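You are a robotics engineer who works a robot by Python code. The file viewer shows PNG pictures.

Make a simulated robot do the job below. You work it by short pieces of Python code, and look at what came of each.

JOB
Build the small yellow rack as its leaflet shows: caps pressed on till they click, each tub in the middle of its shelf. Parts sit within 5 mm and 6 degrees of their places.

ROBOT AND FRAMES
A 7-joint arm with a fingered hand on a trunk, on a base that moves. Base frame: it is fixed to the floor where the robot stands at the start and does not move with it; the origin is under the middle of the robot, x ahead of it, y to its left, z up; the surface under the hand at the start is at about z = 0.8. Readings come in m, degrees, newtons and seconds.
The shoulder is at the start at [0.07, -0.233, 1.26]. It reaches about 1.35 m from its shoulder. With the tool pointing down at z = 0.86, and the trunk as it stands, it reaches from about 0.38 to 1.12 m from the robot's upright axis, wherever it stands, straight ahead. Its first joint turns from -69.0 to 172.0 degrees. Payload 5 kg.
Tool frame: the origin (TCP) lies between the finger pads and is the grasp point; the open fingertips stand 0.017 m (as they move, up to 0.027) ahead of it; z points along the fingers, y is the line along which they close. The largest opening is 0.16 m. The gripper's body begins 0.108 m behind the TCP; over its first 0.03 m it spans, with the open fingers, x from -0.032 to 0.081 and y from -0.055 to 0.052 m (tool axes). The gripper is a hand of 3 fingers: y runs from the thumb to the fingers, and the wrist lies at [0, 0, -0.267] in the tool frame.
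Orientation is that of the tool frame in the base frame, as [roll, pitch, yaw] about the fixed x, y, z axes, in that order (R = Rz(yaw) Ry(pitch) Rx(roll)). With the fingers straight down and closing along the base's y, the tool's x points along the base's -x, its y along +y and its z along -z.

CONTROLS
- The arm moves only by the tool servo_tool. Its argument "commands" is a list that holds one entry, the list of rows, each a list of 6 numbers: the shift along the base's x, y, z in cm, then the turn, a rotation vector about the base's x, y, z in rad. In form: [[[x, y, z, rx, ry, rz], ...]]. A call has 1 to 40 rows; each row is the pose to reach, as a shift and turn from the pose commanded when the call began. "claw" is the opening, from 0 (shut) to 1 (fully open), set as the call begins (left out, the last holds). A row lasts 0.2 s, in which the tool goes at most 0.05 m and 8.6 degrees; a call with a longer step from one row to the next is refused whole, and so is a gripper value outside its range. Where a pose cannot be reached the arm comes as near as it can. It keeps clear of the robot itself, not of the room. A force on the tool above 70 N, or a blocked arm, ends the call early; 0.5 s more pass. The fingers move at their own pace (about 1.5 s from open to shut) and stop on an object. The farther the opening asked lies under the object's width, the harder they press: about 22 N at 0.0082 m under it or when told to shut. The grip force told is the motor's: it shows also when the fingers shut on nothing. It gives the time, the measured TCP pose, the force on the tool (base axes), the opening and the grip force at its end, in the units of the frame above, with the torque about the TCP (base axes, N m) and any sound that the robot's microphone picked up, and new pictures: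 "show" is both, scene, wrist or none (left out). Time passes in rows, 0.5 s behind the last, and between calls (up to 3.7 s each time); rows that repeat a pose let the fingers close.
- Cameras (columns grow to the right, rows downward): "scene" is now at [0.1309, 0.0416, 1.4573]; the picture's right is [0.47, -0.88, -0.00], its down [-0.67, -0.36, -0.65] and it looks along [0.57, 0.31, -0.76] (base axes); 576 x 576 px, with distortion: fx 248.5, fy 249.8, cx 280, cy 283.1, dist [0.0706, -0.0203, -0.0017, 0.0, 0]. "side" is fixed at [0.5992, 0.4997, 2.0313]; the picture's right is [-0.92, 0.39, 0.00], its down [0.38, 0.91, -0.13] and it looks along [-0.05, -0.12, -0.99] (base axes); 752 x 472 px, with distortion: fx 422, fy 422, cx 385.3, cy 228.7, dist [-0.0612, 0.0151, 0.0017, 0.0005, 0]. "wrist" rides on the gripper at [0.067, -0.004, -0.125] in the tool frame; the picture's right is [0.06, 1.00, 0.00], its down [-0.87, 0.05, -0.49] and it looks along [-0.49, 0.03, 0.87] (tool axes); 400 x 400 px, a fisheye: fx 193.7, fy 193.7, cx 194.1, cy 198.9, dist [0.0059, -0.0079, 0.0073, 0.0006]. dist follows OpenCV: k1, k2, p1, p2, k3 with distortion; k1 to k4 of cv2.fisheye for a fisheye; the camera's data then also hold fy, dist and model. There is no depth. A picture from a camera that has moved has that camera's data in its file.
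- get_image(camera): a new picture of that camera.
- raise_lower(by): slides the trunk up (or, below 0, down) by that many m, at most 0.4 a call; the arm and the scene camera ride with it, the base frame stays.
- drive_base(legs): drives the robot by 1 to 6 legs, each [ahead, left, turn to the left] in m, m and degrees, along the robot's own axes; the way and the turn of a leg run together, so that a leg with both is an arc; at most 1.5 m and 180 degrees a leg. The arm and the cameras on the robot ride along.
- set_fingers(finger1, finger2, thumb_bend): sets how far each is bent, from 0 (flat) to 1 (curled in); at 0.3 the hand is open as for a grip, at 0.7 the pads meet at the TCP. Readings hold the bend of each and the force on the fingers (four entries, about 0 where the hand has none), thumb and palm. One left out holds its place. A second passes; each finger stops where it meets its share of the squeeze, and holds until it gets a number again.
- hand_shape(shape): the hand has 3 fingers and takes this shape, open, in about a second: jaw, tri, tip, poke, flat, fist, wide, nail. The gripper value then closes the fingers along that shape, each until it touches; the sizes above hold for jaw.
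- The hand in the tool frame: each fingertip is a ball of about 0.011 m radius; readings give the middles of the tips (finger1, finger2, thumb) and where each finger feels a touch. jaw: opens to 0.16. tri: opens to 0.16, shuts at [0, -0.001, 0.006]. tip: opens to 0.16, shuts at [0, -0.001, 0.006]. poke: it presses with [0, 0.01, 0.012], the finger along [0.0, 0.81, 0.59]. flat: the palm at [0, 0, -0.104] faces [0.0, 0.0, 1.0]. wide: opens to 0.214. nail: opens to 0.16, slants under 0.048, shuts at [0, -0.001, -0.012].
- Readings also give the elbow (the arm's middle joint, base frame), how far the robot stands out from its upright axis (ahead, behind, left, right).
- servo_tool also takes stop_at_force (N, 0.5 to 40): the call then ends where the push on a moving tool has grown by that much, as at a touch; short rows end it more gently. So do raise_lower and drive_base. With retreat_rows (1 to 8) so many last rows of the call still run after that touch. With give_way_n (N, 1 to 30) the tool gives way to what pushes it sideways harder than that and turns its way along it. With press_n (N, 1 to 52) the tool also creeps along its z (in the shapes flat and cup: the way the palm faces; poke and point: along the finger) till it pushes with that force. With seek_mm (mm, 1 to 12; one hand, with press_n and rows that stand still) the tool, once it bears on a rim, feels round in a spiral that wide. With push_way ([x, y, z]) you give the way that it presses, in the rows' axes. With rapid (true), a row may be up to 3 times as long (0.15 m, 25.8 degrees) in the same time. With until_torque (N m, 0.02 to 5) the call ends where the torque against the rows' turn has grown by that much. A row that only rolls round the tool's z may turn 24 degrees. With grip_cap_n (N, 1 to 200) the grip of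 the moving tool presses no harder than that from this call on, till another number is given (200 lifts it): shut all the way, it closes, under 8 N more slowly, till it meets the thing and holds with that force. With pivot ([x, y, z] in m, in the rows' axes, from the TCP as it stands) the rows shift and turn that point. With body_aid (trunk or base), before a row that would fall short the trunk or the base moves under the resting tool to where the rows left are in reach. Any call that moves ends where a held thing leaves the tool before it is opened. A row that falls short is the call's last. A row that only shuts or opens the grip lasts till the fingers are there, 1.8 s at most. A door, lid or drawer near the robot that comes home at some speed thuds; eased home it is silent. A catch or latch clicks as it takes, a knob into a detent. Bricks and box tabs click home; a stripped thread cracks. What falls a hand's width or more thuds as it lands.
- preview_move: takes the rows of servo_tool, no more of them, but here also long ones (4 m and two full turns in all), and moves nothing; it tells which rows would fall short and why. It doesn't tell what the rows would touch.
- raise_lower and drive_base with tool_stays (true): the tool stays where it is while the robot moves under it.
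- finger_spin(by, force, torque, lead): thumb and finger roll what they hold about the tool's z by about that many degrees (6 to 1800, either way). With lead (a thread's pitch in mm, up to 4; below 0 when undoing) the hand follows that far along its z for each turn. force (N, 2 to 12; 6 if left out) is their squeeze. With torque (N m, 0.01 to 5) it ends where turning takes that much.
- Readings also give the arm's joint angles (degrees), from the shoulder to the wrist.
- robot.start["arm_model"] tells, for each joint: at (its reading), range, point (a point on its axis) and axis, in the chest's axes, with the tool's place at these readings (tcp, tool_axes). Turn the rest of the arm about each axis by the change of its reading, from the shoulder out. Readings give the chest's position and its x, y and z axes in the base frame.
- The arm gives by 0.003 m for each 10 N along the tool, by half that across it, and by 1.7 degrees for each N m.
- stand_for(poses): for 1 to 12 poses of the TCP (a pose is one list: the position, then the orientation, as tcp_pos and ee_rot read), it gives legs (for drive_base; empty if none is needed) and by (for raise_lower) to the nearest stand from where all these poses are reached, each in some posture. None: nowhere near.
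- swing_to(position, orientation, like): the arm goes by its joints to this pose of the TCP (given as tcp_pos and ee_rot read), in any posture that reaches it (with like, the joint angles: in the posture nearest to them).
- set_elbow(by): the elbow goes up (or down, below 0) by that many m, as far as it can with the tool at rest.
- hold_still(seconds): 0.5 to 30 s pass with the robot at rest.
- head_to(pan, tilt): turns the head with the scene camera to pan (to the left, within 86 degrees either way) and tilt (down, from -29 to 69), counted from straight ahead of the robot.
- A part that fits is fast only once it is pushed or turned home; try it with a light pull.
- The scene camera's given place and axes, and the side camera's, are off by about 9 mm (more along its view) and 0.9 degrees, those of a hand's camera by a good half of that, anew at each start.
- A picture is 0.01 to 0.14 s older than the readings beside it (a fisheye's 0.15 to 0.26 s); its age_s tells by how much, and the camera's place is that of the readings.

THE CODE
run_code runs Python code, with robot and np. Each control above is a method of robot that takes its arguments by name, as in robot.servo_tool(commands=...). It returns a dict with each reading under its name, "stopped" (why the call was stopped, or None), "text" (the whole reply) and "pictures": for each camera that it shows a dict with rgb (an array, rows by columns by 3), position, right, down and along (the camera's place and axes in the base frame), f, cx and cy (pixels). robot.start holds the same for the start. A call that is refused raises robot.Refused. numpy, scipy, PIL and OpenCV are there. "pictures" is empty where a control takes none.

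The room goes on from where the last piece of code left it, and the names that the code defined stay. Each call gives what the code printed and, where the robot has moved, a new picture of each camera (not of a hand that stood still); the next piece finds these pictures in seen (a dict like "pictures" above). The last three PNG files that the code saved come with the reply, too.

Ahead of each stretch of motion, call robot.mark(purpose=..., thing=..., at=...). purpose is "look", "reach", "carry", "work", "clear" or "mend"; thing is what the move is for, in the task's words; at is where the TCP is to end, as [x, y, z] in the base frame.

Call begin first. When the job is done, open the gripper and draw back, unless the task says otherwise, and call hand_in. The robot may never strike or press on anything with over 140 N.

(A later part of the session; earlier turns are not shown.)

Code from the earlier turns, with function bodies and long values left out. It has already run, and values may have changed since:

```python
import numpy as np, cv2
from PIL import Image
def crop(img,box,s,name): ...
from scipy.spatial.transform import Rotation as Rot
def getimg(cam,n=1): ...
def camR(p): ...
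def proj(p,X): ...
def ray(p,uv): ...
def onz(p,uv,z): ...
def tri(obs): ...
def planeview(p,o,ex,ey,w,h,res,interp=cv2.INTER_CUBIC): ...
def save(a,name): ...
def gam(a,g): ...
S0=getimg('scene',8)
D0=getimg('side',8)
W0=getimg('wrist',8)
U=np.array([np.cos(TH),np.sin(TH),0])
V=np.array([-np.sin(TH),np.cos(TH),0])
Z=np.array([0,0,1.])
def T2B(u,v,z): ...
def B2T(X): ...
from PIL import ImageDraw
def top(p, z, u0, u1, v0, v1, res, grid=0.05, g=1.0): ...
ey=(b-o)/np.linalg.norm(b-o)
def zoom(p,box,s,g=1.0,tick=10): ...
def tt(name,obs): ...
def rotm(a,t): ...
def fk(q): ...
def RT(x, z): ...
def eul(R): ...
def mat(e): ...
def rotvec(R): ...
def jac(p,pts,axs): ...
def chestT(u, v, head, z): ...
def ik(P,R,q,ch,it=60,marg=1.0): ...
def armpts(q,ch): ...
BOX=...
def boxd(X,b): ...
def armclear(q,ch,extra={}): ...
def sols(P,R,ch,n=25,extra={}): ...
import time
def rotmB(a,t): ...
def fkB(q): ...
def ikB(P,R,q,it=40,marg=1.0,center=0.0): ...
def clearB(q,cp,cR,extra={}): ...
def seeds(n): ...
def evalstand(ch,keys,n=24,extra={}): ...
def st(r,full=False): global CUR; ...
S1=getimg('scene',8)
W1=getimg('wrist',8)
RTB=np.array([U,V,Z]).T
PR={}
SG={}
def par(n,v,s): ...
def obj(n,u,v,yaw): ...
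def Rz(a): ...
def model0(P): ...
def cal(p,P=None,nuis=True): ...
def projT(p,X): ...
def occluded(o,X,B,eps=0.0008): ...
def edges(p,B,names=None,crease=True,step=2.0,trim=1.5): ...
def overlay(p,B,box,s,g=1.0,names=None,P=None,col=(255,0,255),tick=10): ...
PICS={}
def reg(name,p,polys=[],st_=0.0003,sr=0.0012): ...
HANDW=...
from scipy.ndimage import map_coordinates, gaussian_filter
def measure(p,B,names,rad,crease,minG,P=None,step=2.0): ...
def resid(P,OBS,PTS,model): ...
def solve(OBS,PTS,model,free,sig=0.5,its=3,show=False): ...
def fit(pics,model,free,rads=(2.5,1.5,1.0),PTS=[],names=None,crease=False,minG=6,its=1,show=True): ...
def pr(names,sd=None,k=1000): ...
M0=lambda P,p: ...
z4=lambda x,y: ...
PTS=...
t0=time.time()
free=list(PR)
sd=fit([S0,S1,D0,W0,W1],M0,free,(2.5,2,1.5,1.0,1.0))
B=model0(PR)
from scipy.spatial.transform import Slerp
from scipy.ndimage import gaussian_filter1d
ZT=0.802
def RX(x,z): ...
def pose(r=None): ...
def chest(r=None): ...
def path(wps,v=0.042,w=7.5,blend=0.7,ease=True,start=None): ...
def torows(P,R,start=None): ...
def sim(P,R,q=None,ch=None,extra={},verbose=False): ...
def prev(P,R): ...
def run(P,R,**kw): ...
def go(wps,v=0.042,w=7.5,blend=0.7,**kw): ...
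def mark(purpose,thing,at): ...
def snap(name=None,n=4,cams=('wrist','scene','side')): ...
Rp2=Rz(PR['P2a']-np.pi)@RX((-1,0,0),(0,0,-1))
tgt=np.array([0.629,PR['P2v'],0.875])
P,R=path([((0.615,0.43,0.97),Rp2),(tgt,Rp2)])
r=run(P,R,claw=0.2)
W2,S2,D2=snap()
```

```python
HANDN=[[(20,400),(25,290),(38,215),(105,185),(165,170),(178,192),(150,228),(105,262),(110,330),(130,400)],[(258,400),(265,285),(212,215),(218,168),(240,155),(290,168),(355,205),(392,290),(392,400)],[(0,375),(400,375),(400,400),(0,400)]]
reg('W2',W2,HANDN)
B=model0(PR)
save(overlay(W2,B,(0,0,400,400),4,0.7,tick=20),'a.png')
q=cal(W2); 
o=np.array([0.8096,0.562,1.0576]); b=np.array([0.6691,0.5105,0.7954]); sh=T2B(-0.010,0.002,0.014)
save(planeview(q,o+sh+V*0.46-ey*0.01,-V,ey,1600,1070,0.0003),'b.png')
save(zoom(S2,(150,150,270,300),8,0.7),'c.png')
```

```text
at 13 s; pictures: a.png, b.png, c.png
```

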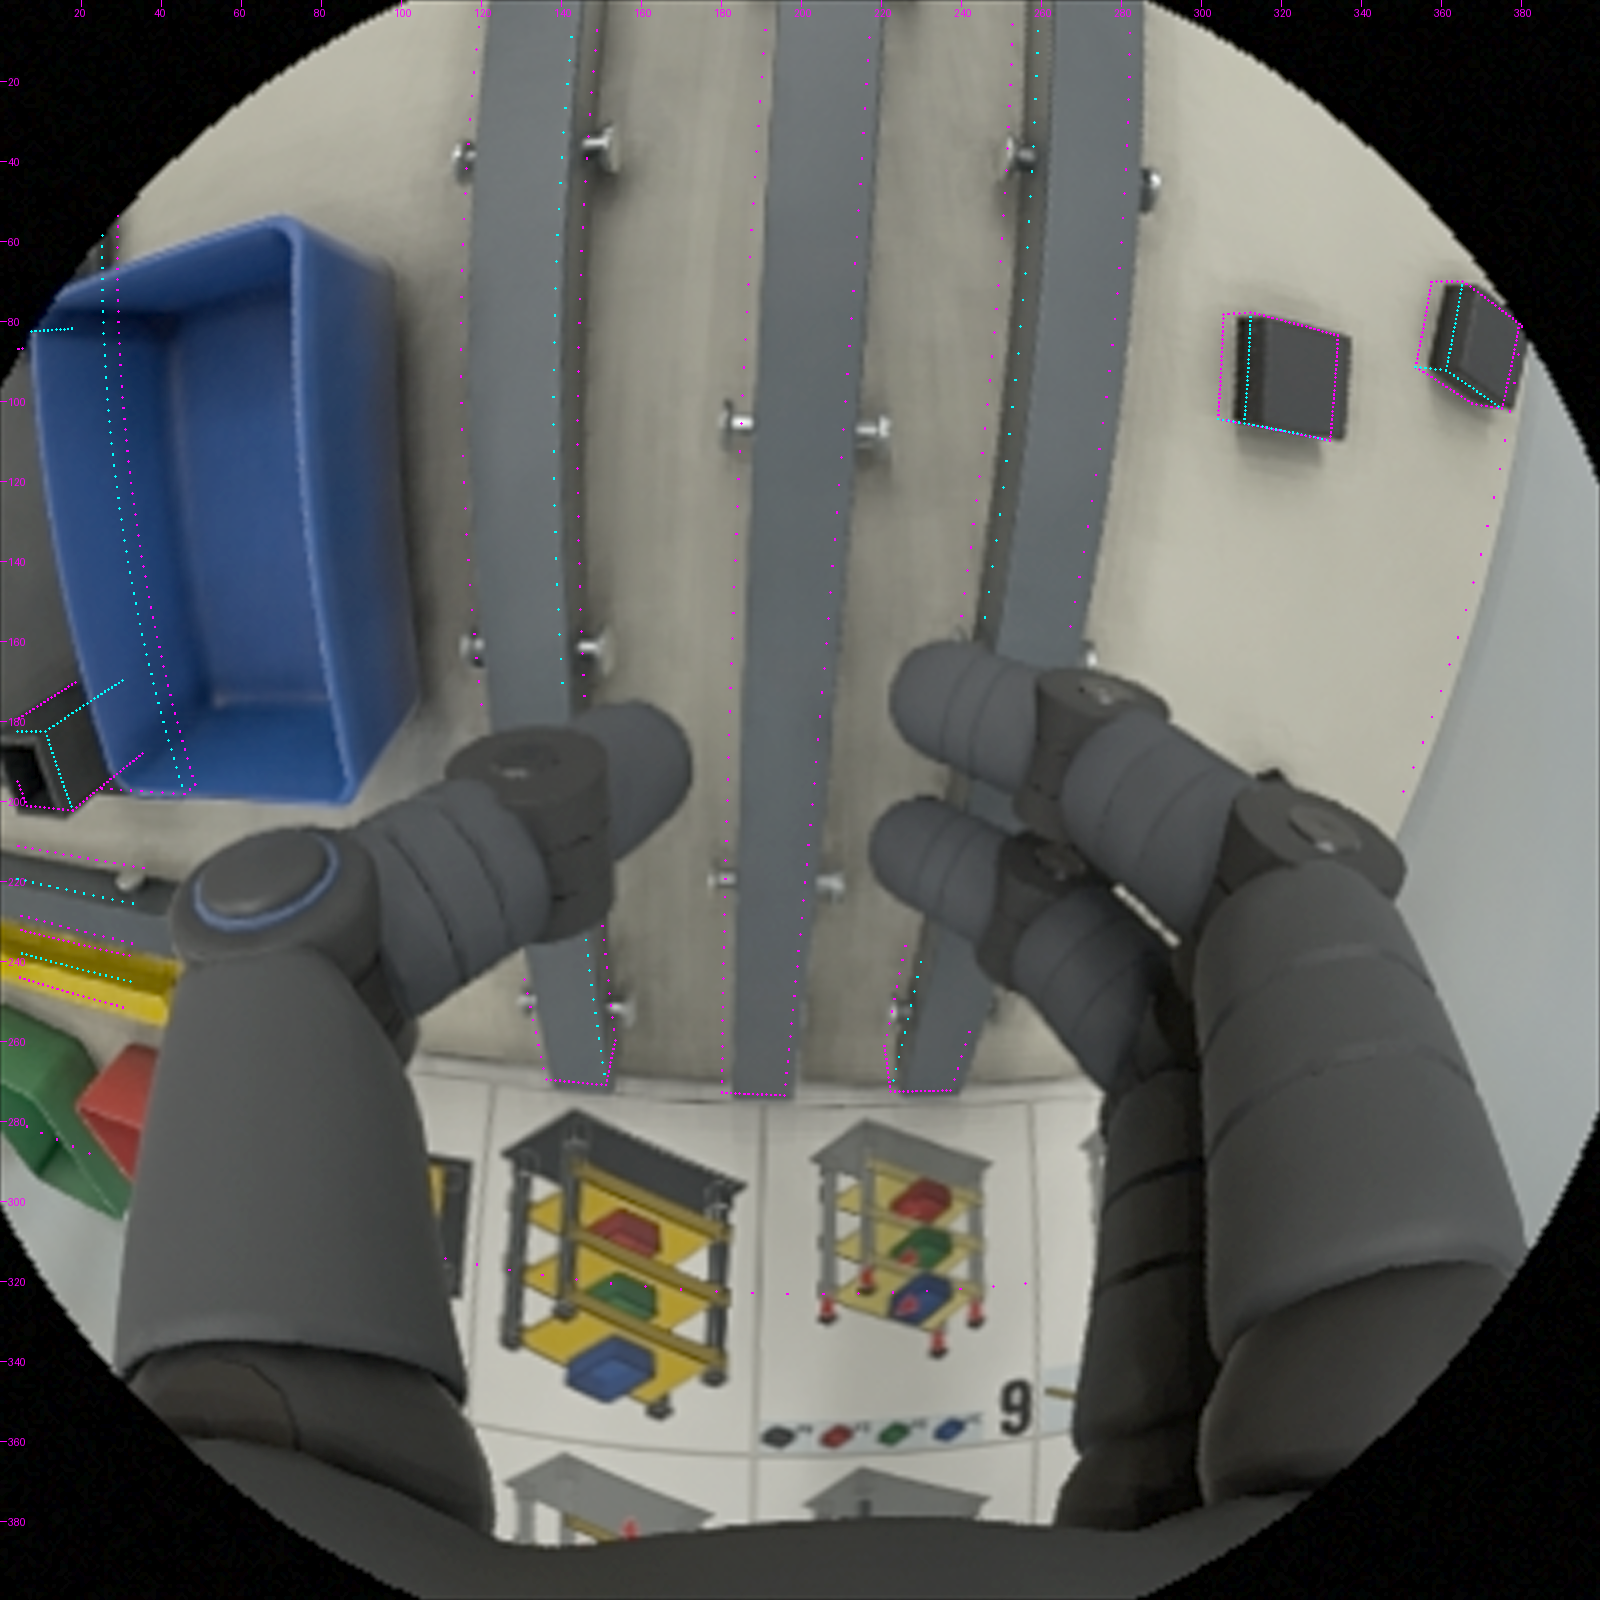

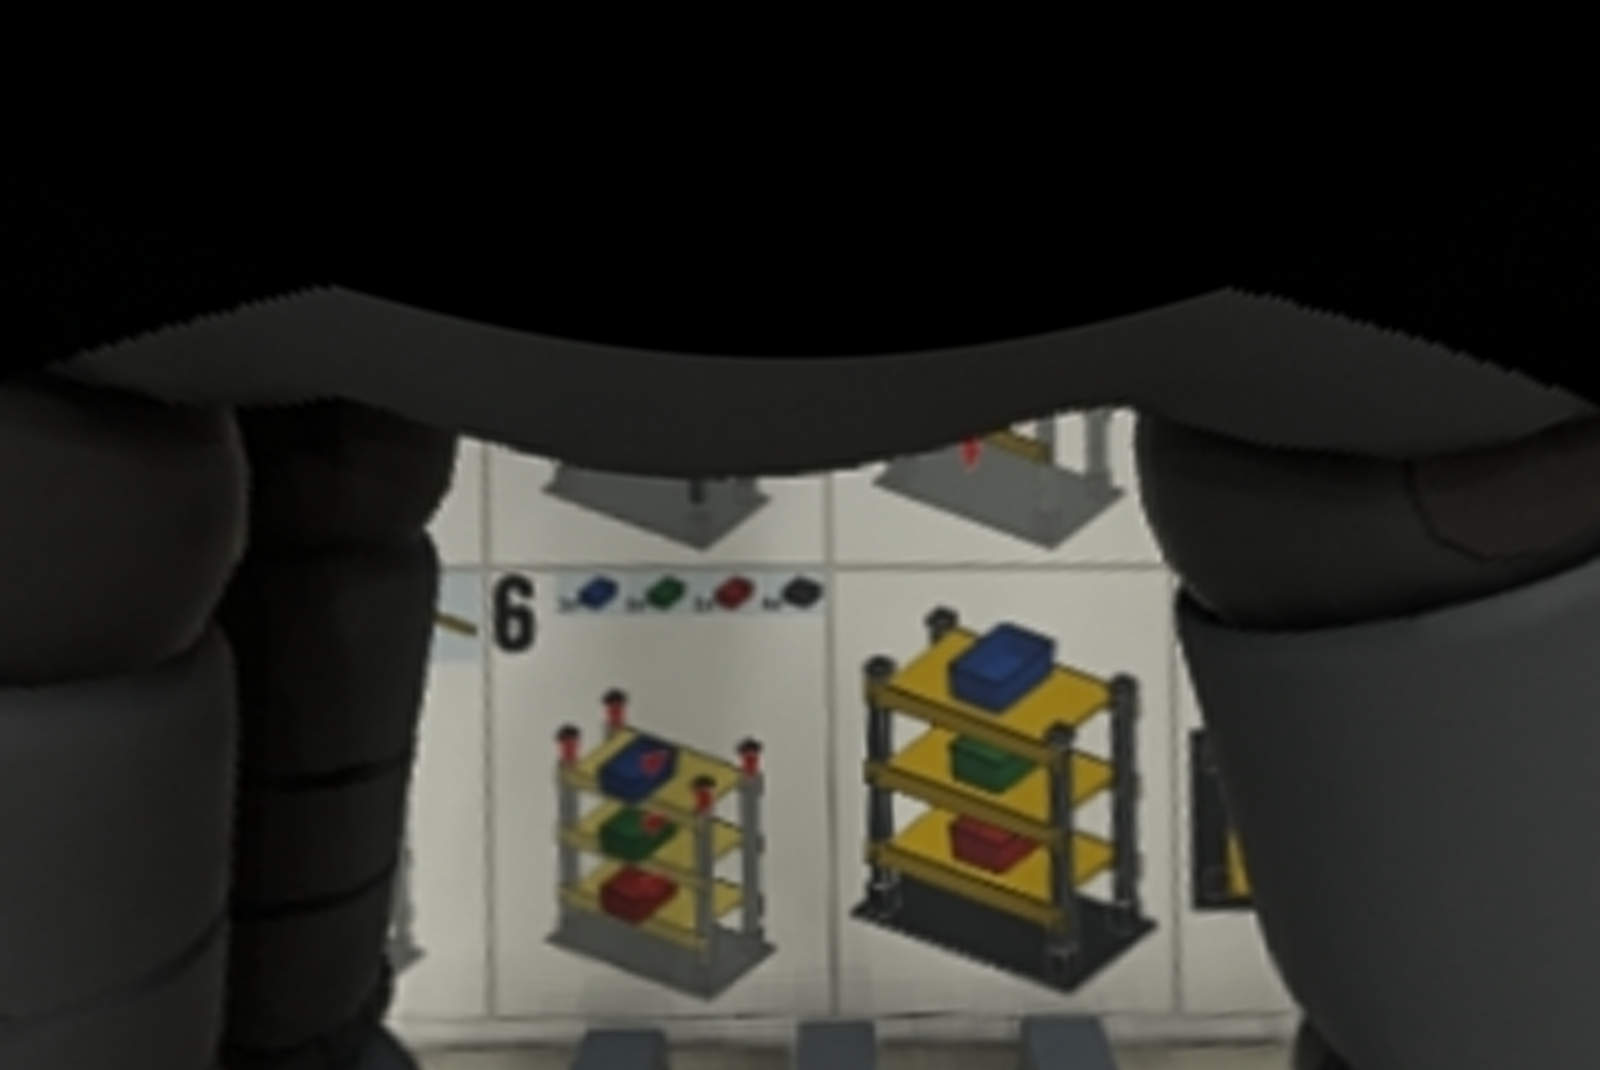

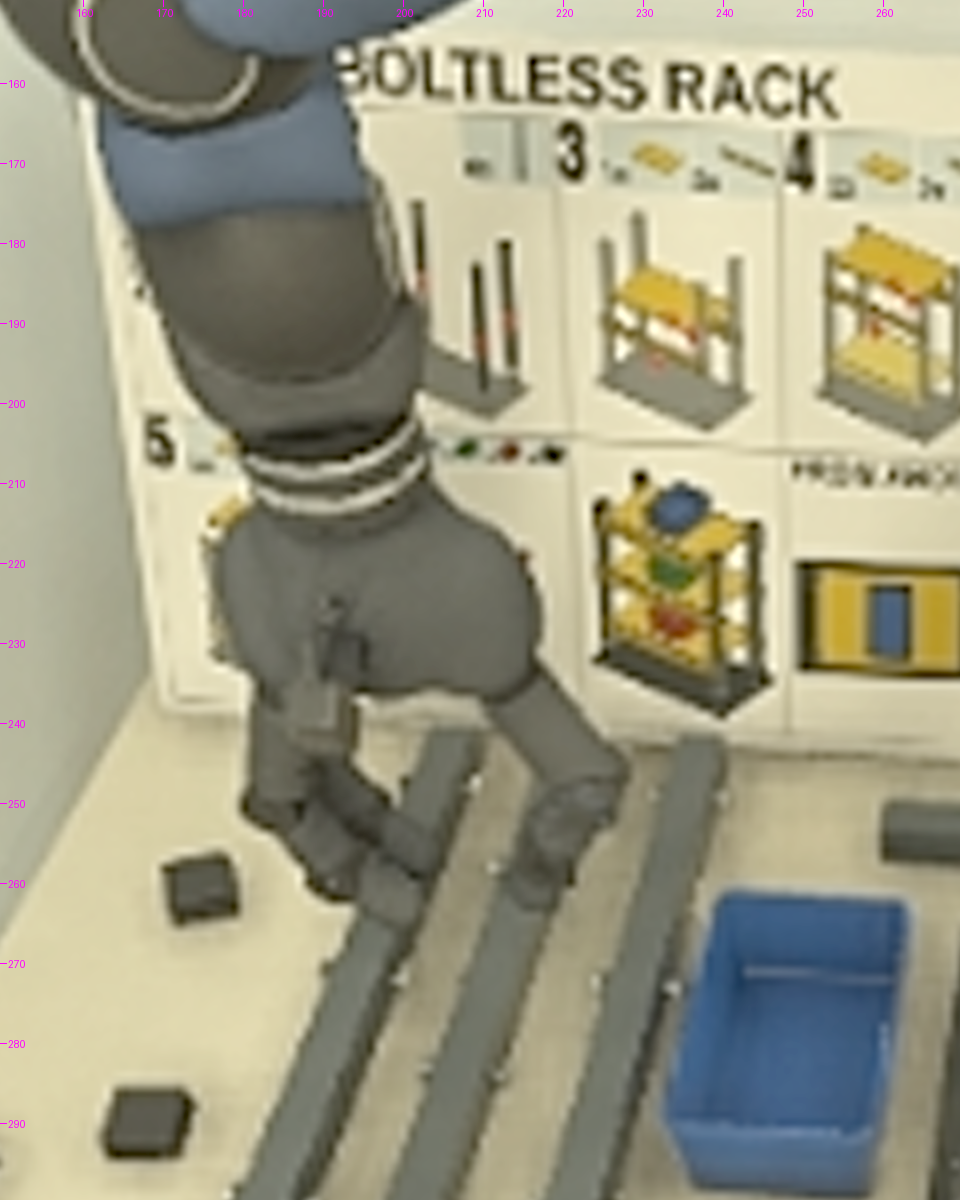

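```python
W2['names']=['P1','P2','P3','C2','C3','tab']
z4=lambda x,y:(x/4-0.375,y/4-0.375)
def maskadd(p,pl): cv2.fillPoly(p['mask'],[np.array(pl,np.int32)],1)
maskadd(W2,[(0,50),(108,50),(108,205),(0,205)]); maskadd(W2,[(0,280),(400,280),(400,400),(0,400)])
NOB=['tab','base','sFL','sBL','sFR','sBR','P1','P2','P3','P4','C1','C2','C3','C4']
for p in (S0,S1,D0,W0,W1): p['names']=NOB
free=[n for n in PR if n[0] not in 'B' and n not in('bL','bB','bH','bD')]
sd=fit([S0,S1,D0,W0,W1,W2],M0,free,(5,4,2.5,1.5,1.0,1.0))
pr([n for n in free if '_' not in n],sd)
def toolX(p,x): 
    o,R=p['pose']; return o+np.asarray(x)@R.T
def drawballs(im,p,box,s):
    q=cal(p); im=Image.fromarray(im); d=ImageDraw.Draw(im); o=B2T(q['position'])
    for c in toolX(p,p['tips']):
        w=c-o;L=np.linalg.norm(w);w/=L;a=np.cross(w,[0.3,0.5,0.8]);a/=np.linalg.norm(a);b=np.cross(w,a);t=np.linspace(0,6.28,40)[:,None]
        uv=(projT(q,c+0.011*(a*np.cos(t)+b*np.sin(t)))-np.array(box[:2])+0.5)*s-0.5
        for x,y in uv: d.ellipse((x-1,y-1,x+1,y+1),fill=(255,255,0))
    return np.array(im)
box=(100,20,330,290)
save(drawballs(overlay(W2,model0(PR),box,5,0.7),W2,box,5),'a.png')
def onplane(p,uv,o,n):
    q=cal(p); r=B2T(ray(q,uv)); c=B2T(q['position']); t=((np.array(o)-c)@np.array(n))/(r@np.array(n)); return c+r*t[:,None]
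o,R=W2['pose']
for nm,uv,x in (('f1 dip',z4(1105,695),0.026),('f1 pip',z4(1320,830),0.027),('th ip',z4(520,765),0.012),('th mp',z4(268,878),0.014),('th mp out',z4(172,915),0.012),('f1 pip out',z4(1405,880),0.025),('f1 dip out',z4(1168,715),0.025),('th ip out',z4(445,775),0.011),('th base out',z4(115,1370),0.003),('f1 base out',z4(1525,1260),0.018)):
    print(nm,((onplane(W2,[uv],o+R[:,0]*x,R[:,0])-o)@R).round(4))
save(zoom(W2,(170,90,230,125),24,0.8,5),'b.png')
```

```text
n 4383 mad 0.172
n 4346 mad 0.159
n 4309 mad 0.135
n 4225 mad 0.122
n 4159 mad 0.115
n 4158 mad 0.115
scene0=-5.4±2.3  scene1=-4.6±3.0  scene2=-10.5±3.3  scene3=-4.5±1.4  scene4=-3.5±2.5  scene5=-3.9±2.9  side0=8.4±3.6  side1=-4.5±3.9  side2=2.3±4.0  side3=3.4±2.4  side4=4.8±2.5  side5=-8.2±3.5  wrist0=-2.2±2.1  wrist1=-1.3±2.3  wrist2=4.2±3.5  wrist3=-3.5±1.5  wrist4=-0.7±2.0  wrist5=2.6±3.2  zt=808.5±4.0  tabu=701.2±2.4  tabv=81.7±2.6  taba=7.0±3.5  tabL=587.8±1.1  tabW=1192.0±2.1  baseu=577.1±2.3  basev=80.8±2.3  basea=6.8±3.6  baseL=198.8±0.5  baseW=338.5±0.7  baseH=6.3±0.6  su=70.7±0.4  sv=140.7±0.5  sW=25.6±0.8  sH=45.5±0.9  pL=357.5±0.8  pW=21.4±0.1  P1u=594.9±1.8  P1v=387.0±2.2  P1a=6.9±3.7  P2u=594.0±1.8  P2v=448.6±2.2  P2a=3148.0±3.7  P3u=590.5±1.7  P3v=506.0±2.2  P3a=7.9±3.7  P4u=724.6±2.3  P4v=116.1±2.7  P4a=-1585.8±3.8  cW=28.4±0.3  cH=13.7±0.4  C1u=664.8±1.8  C1v=597.0±2.4  C1a=395.7±30.9  C2u=533.0±1.6  C2v=571.7±2.1  C2a=97.8±13.6  C3u=500.9±1.6  C3v=642.8±2.0  C3a=-106.9±20.1  C4u=442.8±2.0  C4v=184.7±2.0  C4a=72.5±24.9
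f1 dip [[ 0.026   0.0476 -0.0136]]
f1 pip [[ 0.027   0.0619 -0.0542]]
th ip [[ 0.012  -0.0415 -0.0211]]
th mp [[ 0.014  -0.0643 -0.0564]]
th mp out [[ 0.012  -0.0765 -0.0634]]
f1 pip out [[ 0.025   0.0728 -0.0619]]
f1 dip out [[ 0.025   0.0579 -0.0169]]
th ip out [[ 0.011  -0.053  -0.0236]]
th base out [[ 0.003  -0.0575 -0.113 ]]
f1 base out [[ 0.018   0.059  -0.1086]]
at 13 s; pictures: a.png, b.png
```

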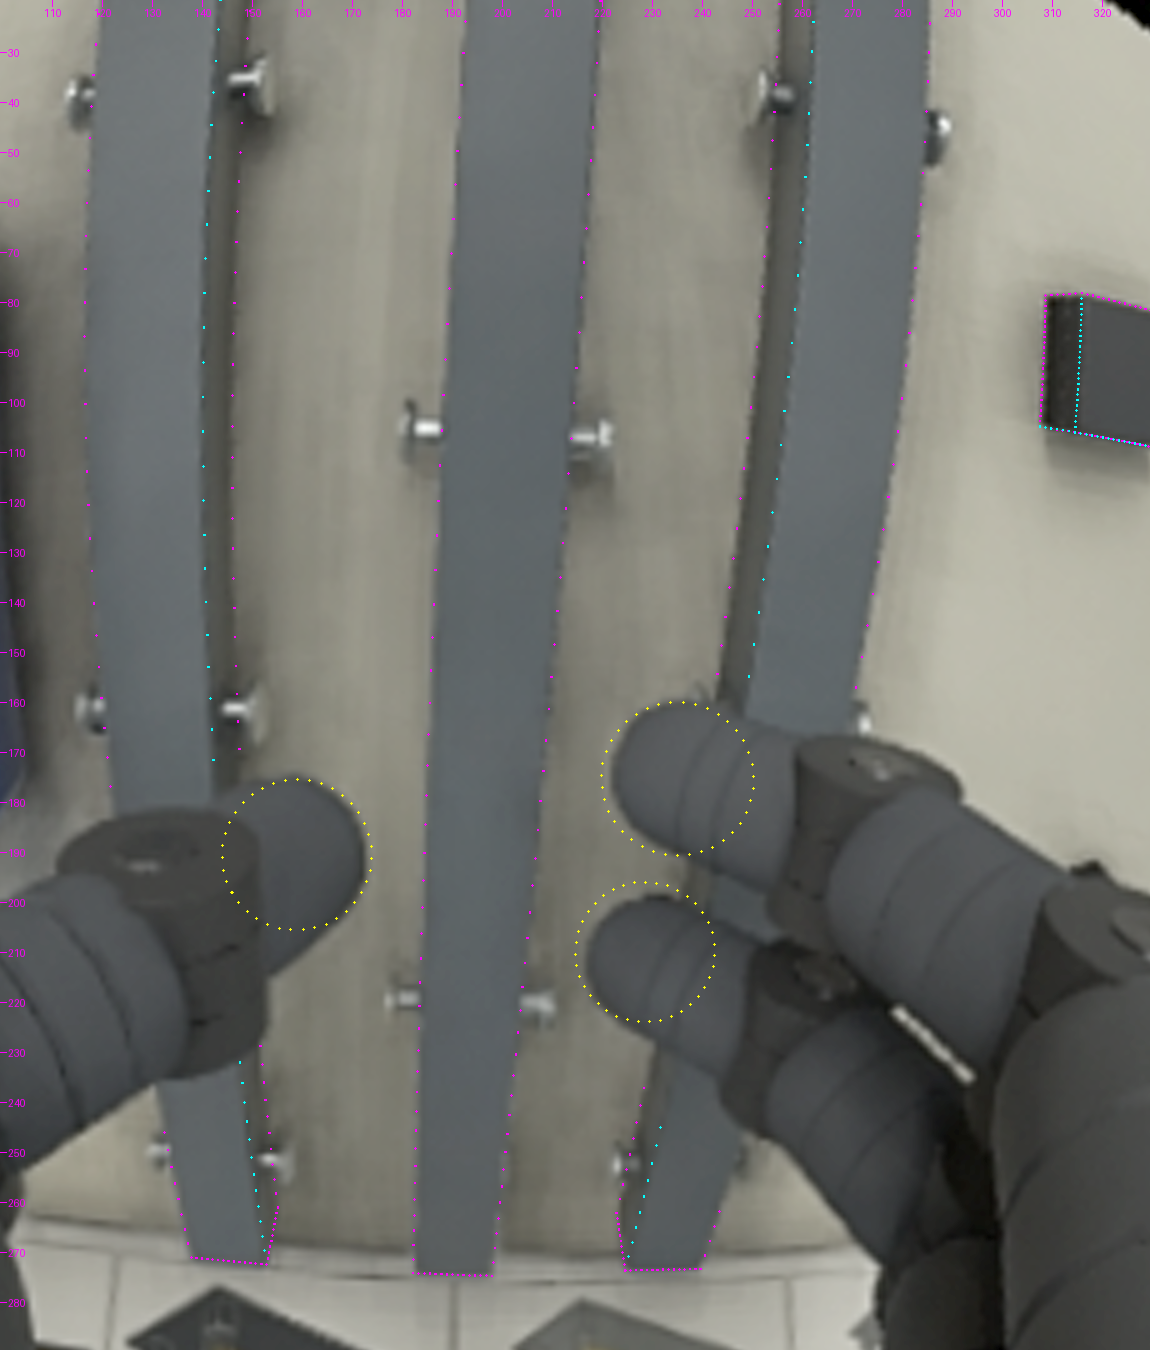

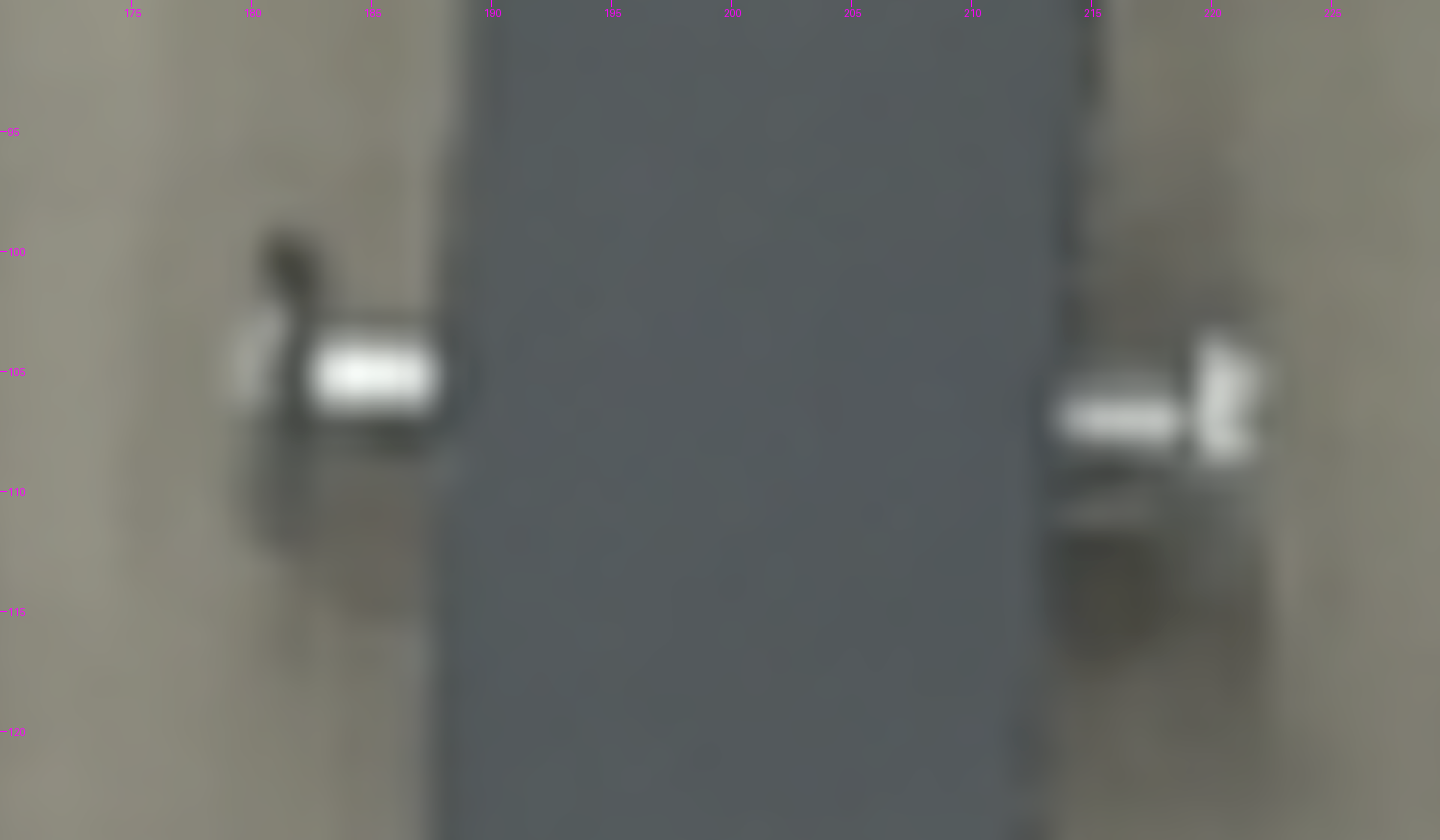

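```python
for nm,uv in (('P2s2',(201,107)),('P2s1',(194,220.5)),('P1s2',(146,162.5)),('P1s1',(148,37)),('P1s3',(155,252)),('P3s1',(255,39))):
    print(nm,onplane(W2,[uv],(0,0,PR['zt']+0.0107),Z).round(4))
Rp2=Rz(PR['P2a']-np.pi)@RX((-1,0,0),(0,0,-1))
g=np.array([0.621,PR['P2v']-0.0018,0.824])
mark('reach','post',g)
r=go([(g+[0,0,0.016],Rp2)],v=0.02)
r=go([(g,Rp2)],v=0.004,blend=0,stop_at_force=3)
print(r['text'])
W3,=snap(cams=('wrist',))
```

```text
P2s2 [[0.5678 0.4489 0.8192]]
P2s1 [[0.6887 0.45   0.8192]]
P1s2 [[0.6228 0.3992 0.8192]]
P1s1 [[0.5028 0.3992 0.8192]]
P1s3 [[0.7432 0.4025 0.8192]]
P3s1 [[0.4972 0.4919 0.8192]]
t 14.2 tcpT [0.622  0.4454 0.8406] rot [-180.0, -0.1, -158.7] F [0.3 0.2 0.7] M [-0.01  0.01  0.02] w 0.0324 g 0.0 q [108.8, 26.4, -125.4, 104.0, -60.3, 10.0, 109.1] chz 1.2585 stopped None
t 15.6 tcpT [0.6209 0.4463 0.8231] rot [-180.0, -0.1, -158.7] F [-0.  -0.3 -0.3] M [0.01 0.02 0.01] w 0.0324 g 0.2 q [107.4, 26.0, -125.5, 103.2, -59.8, 8.9, 108.9] chz 1.2585 stopped None
time_s: 15.6
tcp_pos: [0.422, 0.6377, 0.8231]
ee_rot: [-180.0, -0.1, -158.7]
wrist_force: [0.1, -0.3, -0.3]
torque: [0.0, 0.02, 0.01]
width: 0.0324
grip_force: 0.2
shape: jaw
bend: [0.62, 0.62, 0.62]
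finger forces: [0.0, 0.0, 0.0, 0.1, 0.0, 0.0]
fingertips: [[0.0144, 0.0263, 0.0062], [-0.0154, 0.0275, 0.0061], [-0.0002, -0.0279, 0.0043]]
joint angles: [107.4, 26.0, -125.5, 103.2, -59.8, 8.9, 108.9]
elbow: [0.5891, 0.301, 1.3925]
joints allow a turn about the tool's z of: [70.0, -290.0]
trunk travel left (down, up): [-0.65, 0.29]
robot x, y, heading: [-0.1091, 0.0876, 55.6]
stands out: [0.821, 0.28, 0.28, 0.551]
chest position: [-0.1034, 0.0896, 1.2585]
chest axes: [[0.5671, 0.8236, -0.005], [-0.8236, 0.5671, 0.0032], [0.0055, 0.0023, 1.0]]
head pan, tilt: [-30.0, 50.0]
at 16 s; pictures: scene, wrist, side
```

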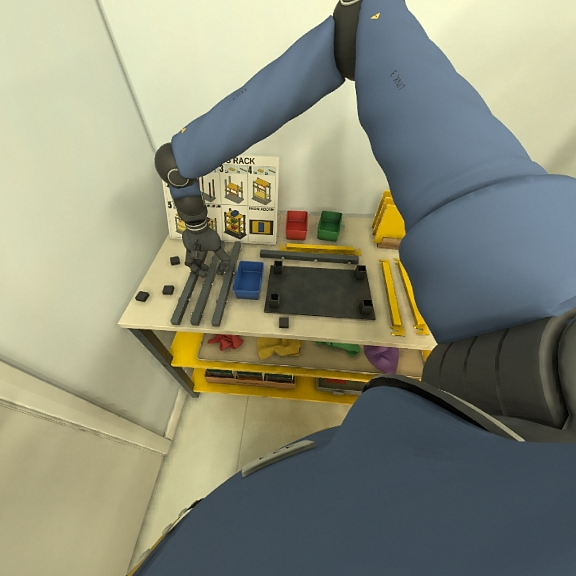

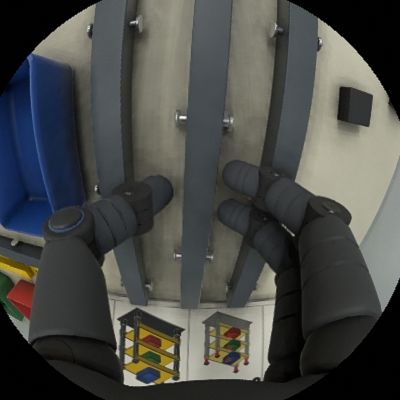

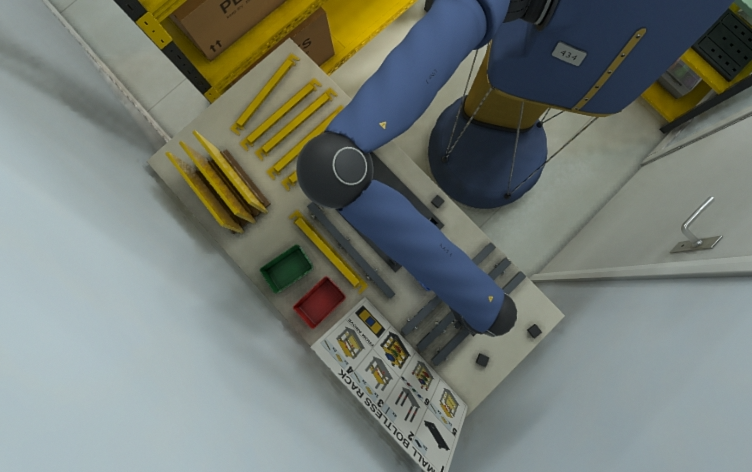

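```python
reg('W3',W3,HANDN+[[(0,50),(90,50),(90,250),(0,250)],[(0,310),(400,310),(400,400),(0,400)]]); W3['names']=['P1','P2','P3','C2']
free=[n for n in PR if n[0] not in 'B' and n not in('bL','bB','bH','bD')]
sd=fit([S0,S1,D0,W0,W1,W2,W3],M0,free,(4,2.5,1.5,1.0,1.0),show=False)
pr([n for n in free if '_' not in n],sd)
for p in ('S0','S1','W0','W1','W2','W3'): pr([f'{p}_{i}' for i in range(6)])
box=(80,0,380,320)
save(drawballs(overlay(W3,model0(PR),box,4,0.7),W3,box,4),'a.png')
```

```text
scene0=-4.0±2.1  scene1=-4.1±3.0  scene2=-10.9±3.3  scene3=-4.4±1.4  scene4=-3.2±2.5  scene5=-3.5±2.9  side0=6.4±3.5  side1=-4.0±3.9  side2=-0.4±4.0  side3=3.2±2.4  side4=4.6±2.5  side5=-7.8±3.5  wrist0=-2.5±2.1  wrist1=-0.7±2.2  wrist2=5.7±3.5  wrist3=-4.2±1.3  wrist4=-1.0±2.0  wrist5=3.0±3.1  zt=805.5±3.9  tabu=703.4±2.3  tabv=80.0±2.5  taba=6.5±3.5  tabL=590.5±1.0  tabW=1197.5±1.7  baseu=578.8±2.2  basev=79.2±2.2  basea=6.2±3.6  baseL=199.7±0.4  baseW=340.1±0.6  baseH=6.3±0.6  su=71.0±0.4  sv=141.3±0.5  sW=25.8±0.8  sH=45.8±0.9  pL=359.4±0.7  pW=21.5±0.1  P1u=596.9±1.6  P1v=386.7±2.1  P1a=6.5±3.6  P2u=596.1±1.6  P2v=448.7±2.1  P2a=3147.7±3.6  P3u=592.7±1.5  P3v=506.3±2.1  P3a=7.4±3.7  P4u=727.1±2.1  P4v=114.6±2.6  P4a=-1586.3±3.8  cW=28.5±0.2  cH=13.8±0.3  C1u=667.2±1.6  C1v=597.6±2.3  C1a=395.5±30.9  C2u=534.7±1.4  C2v=572.2±2.0  C2a=100.6±9.4  C3u=502.4±1.4  C3v=643.8±1.9  C3a=-108.2±20.1  C4u=444.0±1.9  C4v=183.6±1.9  C4a=71.9±25.0
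S0_0=0.0  S0_1=-0.0  S0_2=0.0  S0_3=-0.0  S0_4=-0.0  S0_5=-0.3
S1_0=-0.0  S1_1=0.0  S1_2=-0.0  S1_3=-0.0  S1_4=-0.0  S1_5=0.3
W0_0=0.0  W0_1=0.2  W0_2=0.0  W0_3=-1.1  W0_4=-0.3  W0_5=0.6
W1_0=0.0  W1_1=-0.1  W1_2=-0.2  W1_3=1.0  W1_4=1.2  W1_5=-0.6
W2_0=0.0  W2_1=-0.2  W2_2=0.9  W2_3=-0.1  W2_4=-1.4  W2_5=0.0
W3_0=-0.1  W3_1=0.1  W3_2=-0.7  W3_3=0.2  W3_4=0.5  W3_5=0.1
at 16 s; pictures: a.png
```

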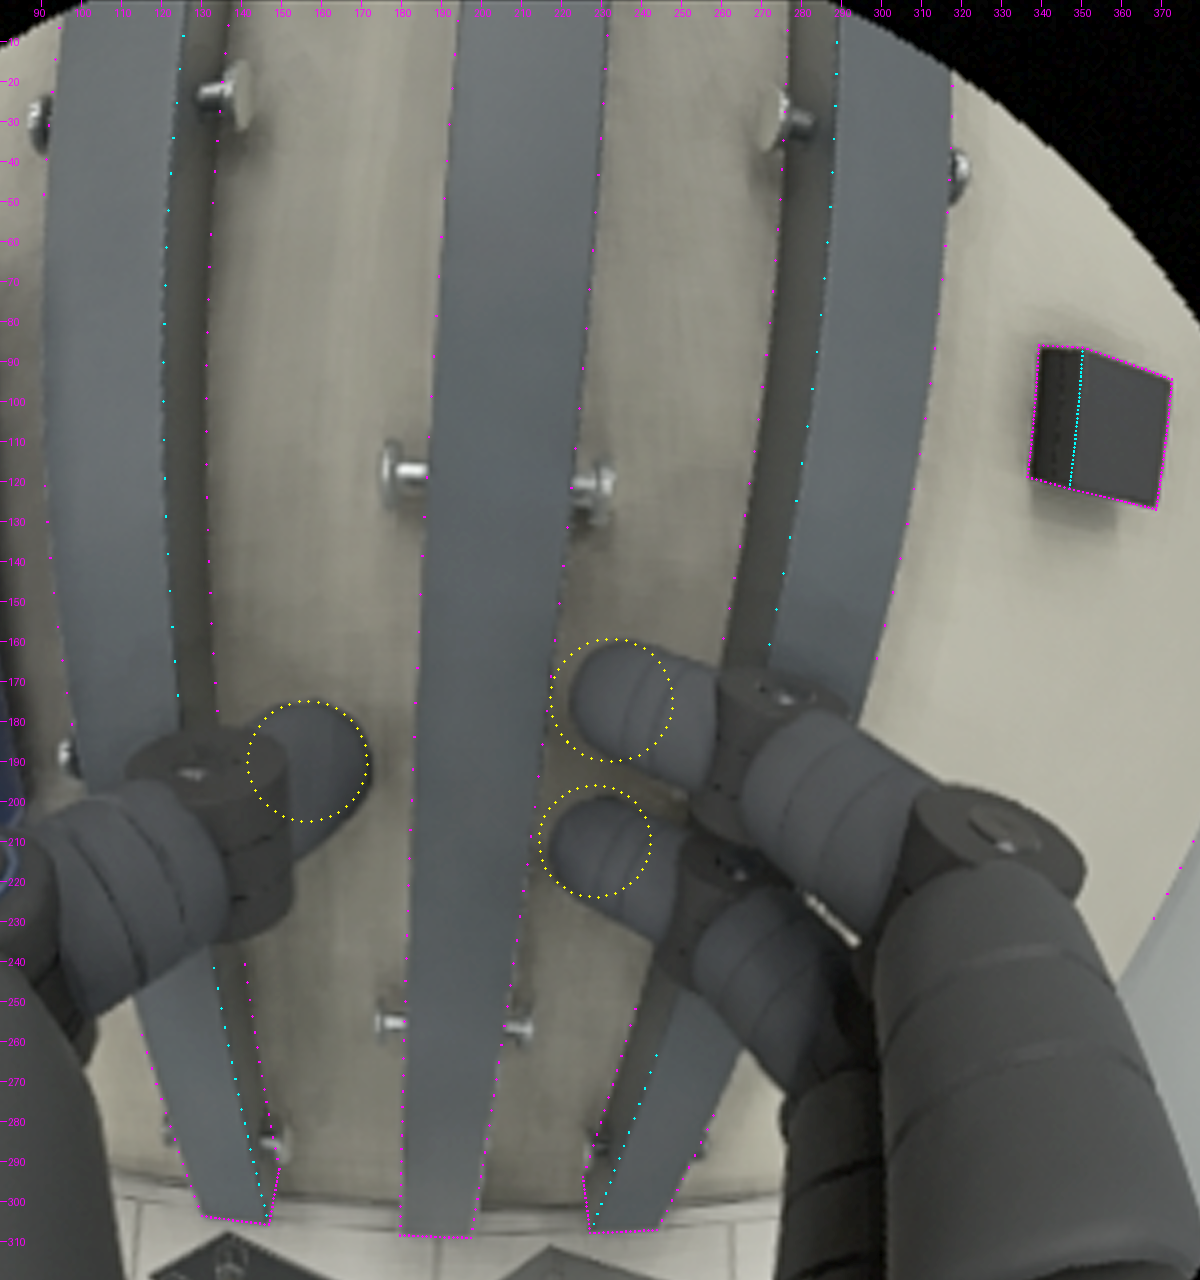

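```python
p,R=pose()
r=go([(p+[0,0.0005,-0.007],R)],v=0.0015,blend=0,stop_at_force=2)
print(r['text'])
```

```text
t 17.0 tcpT [0.6206 0.4468 0.8218] rot [-180.0, -0.1, -158.7] F [ 0.5  0.2 -0.3] M [-0.01 -0.03 -0.01] w 0.0324 g 0.0 q [107.1, 26.1, -125.4, 103.2, -59.8, 8.7, 108.8] chz 1.2585 stopped stopped in row 4: the force on the tool changed by as much as was asked; the commanded pose now lies on the row's line, as far along as the tool got
time_s: 17.0
tcp_pos: [0.4215, 0.6381, 0.8218]
ee_rot: [-180.0, -0.1, -158.7]
wrist_force: [0.4, 0.4, -0.3]
torque: [0.0, -0.03, -0.01]
width: 0.0324
grip_force: 0.0
shape: jaw
bend: [0.62, 0.62, 0.62]
finger forces: [0.1, 0.1, 0.0, 0.0, 0.0, 0.0]
fingertips: [[0.0144, 0.0263, 0.0062], [-0.0148, 0.0254, 0.0058], [-0.0002, -0.0279, 0.0043]]
joint angles: [107.1, 26.1, -125.4, 103.2, -59.8, 8.7, 108.8]
elbow: [0.5875, 0.3016, 1.391]
joints allow a turn about the tool's z of: [70.0, -290.0]
trunk travel left (down, up): [-0.649, 0.291]
robot x, y, heading: [-0.1091, 0.0876, 55.6]
stands out: [0.821, 0.28, 0.28, 0.551]
chest position: [-0.1035, 0.0896, 1.2585]
chest axes: [[0.567, 0.8237, -0.005], [-0.8237, 0.5671, 0.0031], [0.0054, 0.0024, 1.0]]
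head pan, tilt: [-29.9, 50.0]
stopped in row 4: the force on the tool changed by as much as was asked; the commanded pose now lies on the row's line, as far along as the tool got
at 17 s; pictures: scene, wrist, side
```

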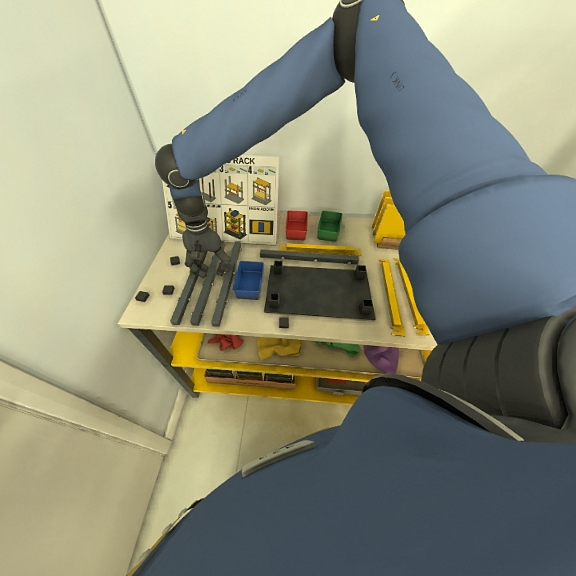

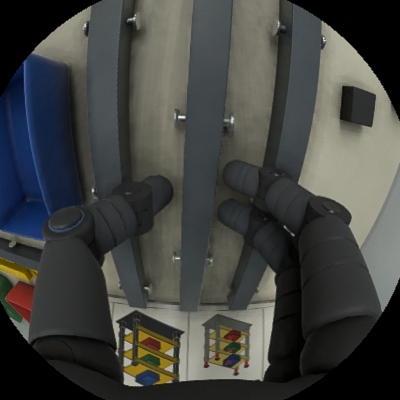

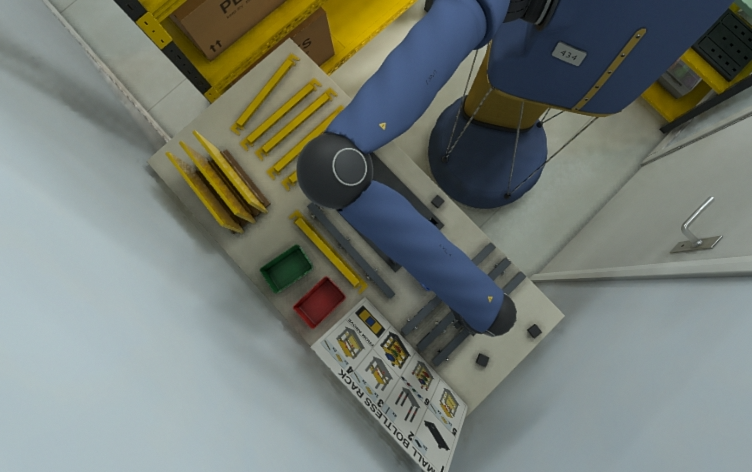

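```python
def hold(n=1,**kw): return st(robot.servo_tool(commands=[[[0,0,0,0,0,0]]*n],**kw))
p,R=pose(); GP=(p.copy(),R.copy())
r=hold(2,claw=0.0); print(r['fingertips'],r['finger forces'],[ (k,r[k]) for k in r if 'touch' in k])
def sock(n):
    return model0(PR)['s'+n][0][:2]
Rins=Rz(PR['basea'])@RX((0,0,1),(0,1,0))
s=sock('BL'); tgt=np.array([s[0],s[1]-0.008,1.03])
P,R_=path([(p+[-0.005,0,0.05],R),(p+[-0.01,-0.08,0.2],Slerp([0,1],Rot.from_matrix([R,Rins]))(0.35).as_matrix()),(tgt+[0,0,0.04],Rins),(tgt,Rins)])
sim(P,R_,verbose=True); prev(P,R_)
```

```text
t 18.3 tcpT [0.6207 0.4465 0.8213] rot [-180.0, -0.1, -158.7] F [ 0.5 -0.7  0.1] M [-0.   -0.01 -0.01] w 0.0192 g 21.6 q [107.1, 26.1, -125.5, 103.2, -59.8, 8.7, 108.8] chz 1.2585 stopped None
   mean force [-0.15, 0.38, 0.29]
[[0.0149, 0.0184, 0.0051], [-0.015, 0.0191, 0.0059], [0.0003, -0.0193, 0.0033]] [9.2, 9.2, 0.0, 0.0, 18.5, 0.1] [('touch', [[0.0154, 0.0107, 0.0062], [-0.0147, 0.0103, 0.0061], [-0.0003, -0.0108, 0.003]])]
[0.62  0.447 0.829] [ 107.   26. -125.  103.  -60.    9.  109.] True (0.097, 'table') [0.66 0.07 1.39]
[0.617 0.445 0.857] [ 109.   27. -124.  104.  -61.   11.  109.] True (0.125, 'table') [0.66 0.06 1.41]
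[0.615 0.437 0.888] [ 111.   30. -123.  106.  -61.   13.  111.] True (0.156, 'table') [0.66 0.02 1.42]
[0.614 0.424 0.915] [ 112.   36. -121.  108.  -59.   16.  113.] True (0.18, 'leaf1') [ 0.66 -0.03  1.42]
[0.613 0.41  0.941] [ 113.   41. -119.  110.  -57.   18.  115.] True (0.182, 'leaf2') [ 0.66 -0.08  1.41]
[0.612 0.396 0.966] [ 113.   46. -117.  111.  -55.   21.  118.] True (0.186, 'leaf2') [ 0.66 -0.13  1.4 ]
[0.612 0.383 0.992] [ 113.   51. -115.  113.  -53.   23.  121.] True (0.193, 'leaf2') [ 0.65 -0.18  1.39]
[0.611 0.369 1.015] [ 113.   56. -113.  115.  -50.   25.  124.] True (0.199, 'leaf2') [ 0.64 -0.22  1.37]
[0.614 0.355 1.025] [ 112.   61. -112.  116.  -47.   27.  127.] True (0.196, 'leaf3') [ 0.63 -0.26  1.35]
[0.617 0.34  1.03 ] [ 110.   66. -111.  117.  -43.   27.  130.] True (0.188, 'leaf3') [ 0.61 -0.3   1.33]
[0.621 0.326 1.035] [ 108.   70. -111.  118.  -38.   28.  133.] True (0.179, 'big') [ 0.59 -0.34  1.31]
[0.624 0.312 1.039] [ 106.   74. -110.  119.  -33.   29.  137.] True (0.147, 'big') [ 0.57 -0.37  1.29]
[0.628 0.298 1.044] [ 103.   78. -110.  120.  -27.   30.  140.] True (0.119, 'big') [ 0.55 -0.4   1.28]
[0.631 0.283 1.048] [ 101.   82. -110.  121.  -21.   30.  144.] True (0.094, 'big') [ 0.53 -0.42  1.27]
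[0.635 0.269 1.052] [  99.   85. -111.  122.  -14.   30.  148.] True (0.072, 'big') [ 0.51 -0.44  1.26]
[0.639 0.255 1.057] [  97.   88. -112.  123.   -7.   29.  152.] True (0.054, 'big') [ 0.49 -0.46  1.25]
[0.642 0.24  1.061] [  95.   90. -113.  124.   -0.   28.  156.] True (0.039, 'big') [ 0.47 -0.48  1.24]
[0.646 0.226 1.065] [  93.   92. -115.  125.    7.   27.  160.] True (0.027, 'big') [ 0.46 -0.49  1.24]
[0.648 0.216 1.059] [  91.   93. -117.  125.   14.   26.  162.] True (0.022, 'big') [ 0.45 -0.49  1.24]
[0.649 0.213 1.037] [  89.   92. -119.  124.   17.   26.  162.] True (0.027, 'big') [ 0.46 -0.49  1.24]
[0.649 0.213 1.03 ] [  89.   91. -120.  124.   18.   26.  161.] True (0.029, 'big') [ 0.46 -0.49  1.24]
sim ok True clear (0.022, 'big') qend [  89.   91. -120.  124.   18.   26.  161.] elbow [ 0.46 -0.49  1.24] rows 21
every row is in reach
at 18 s; pictures: scene, wrist, side
```

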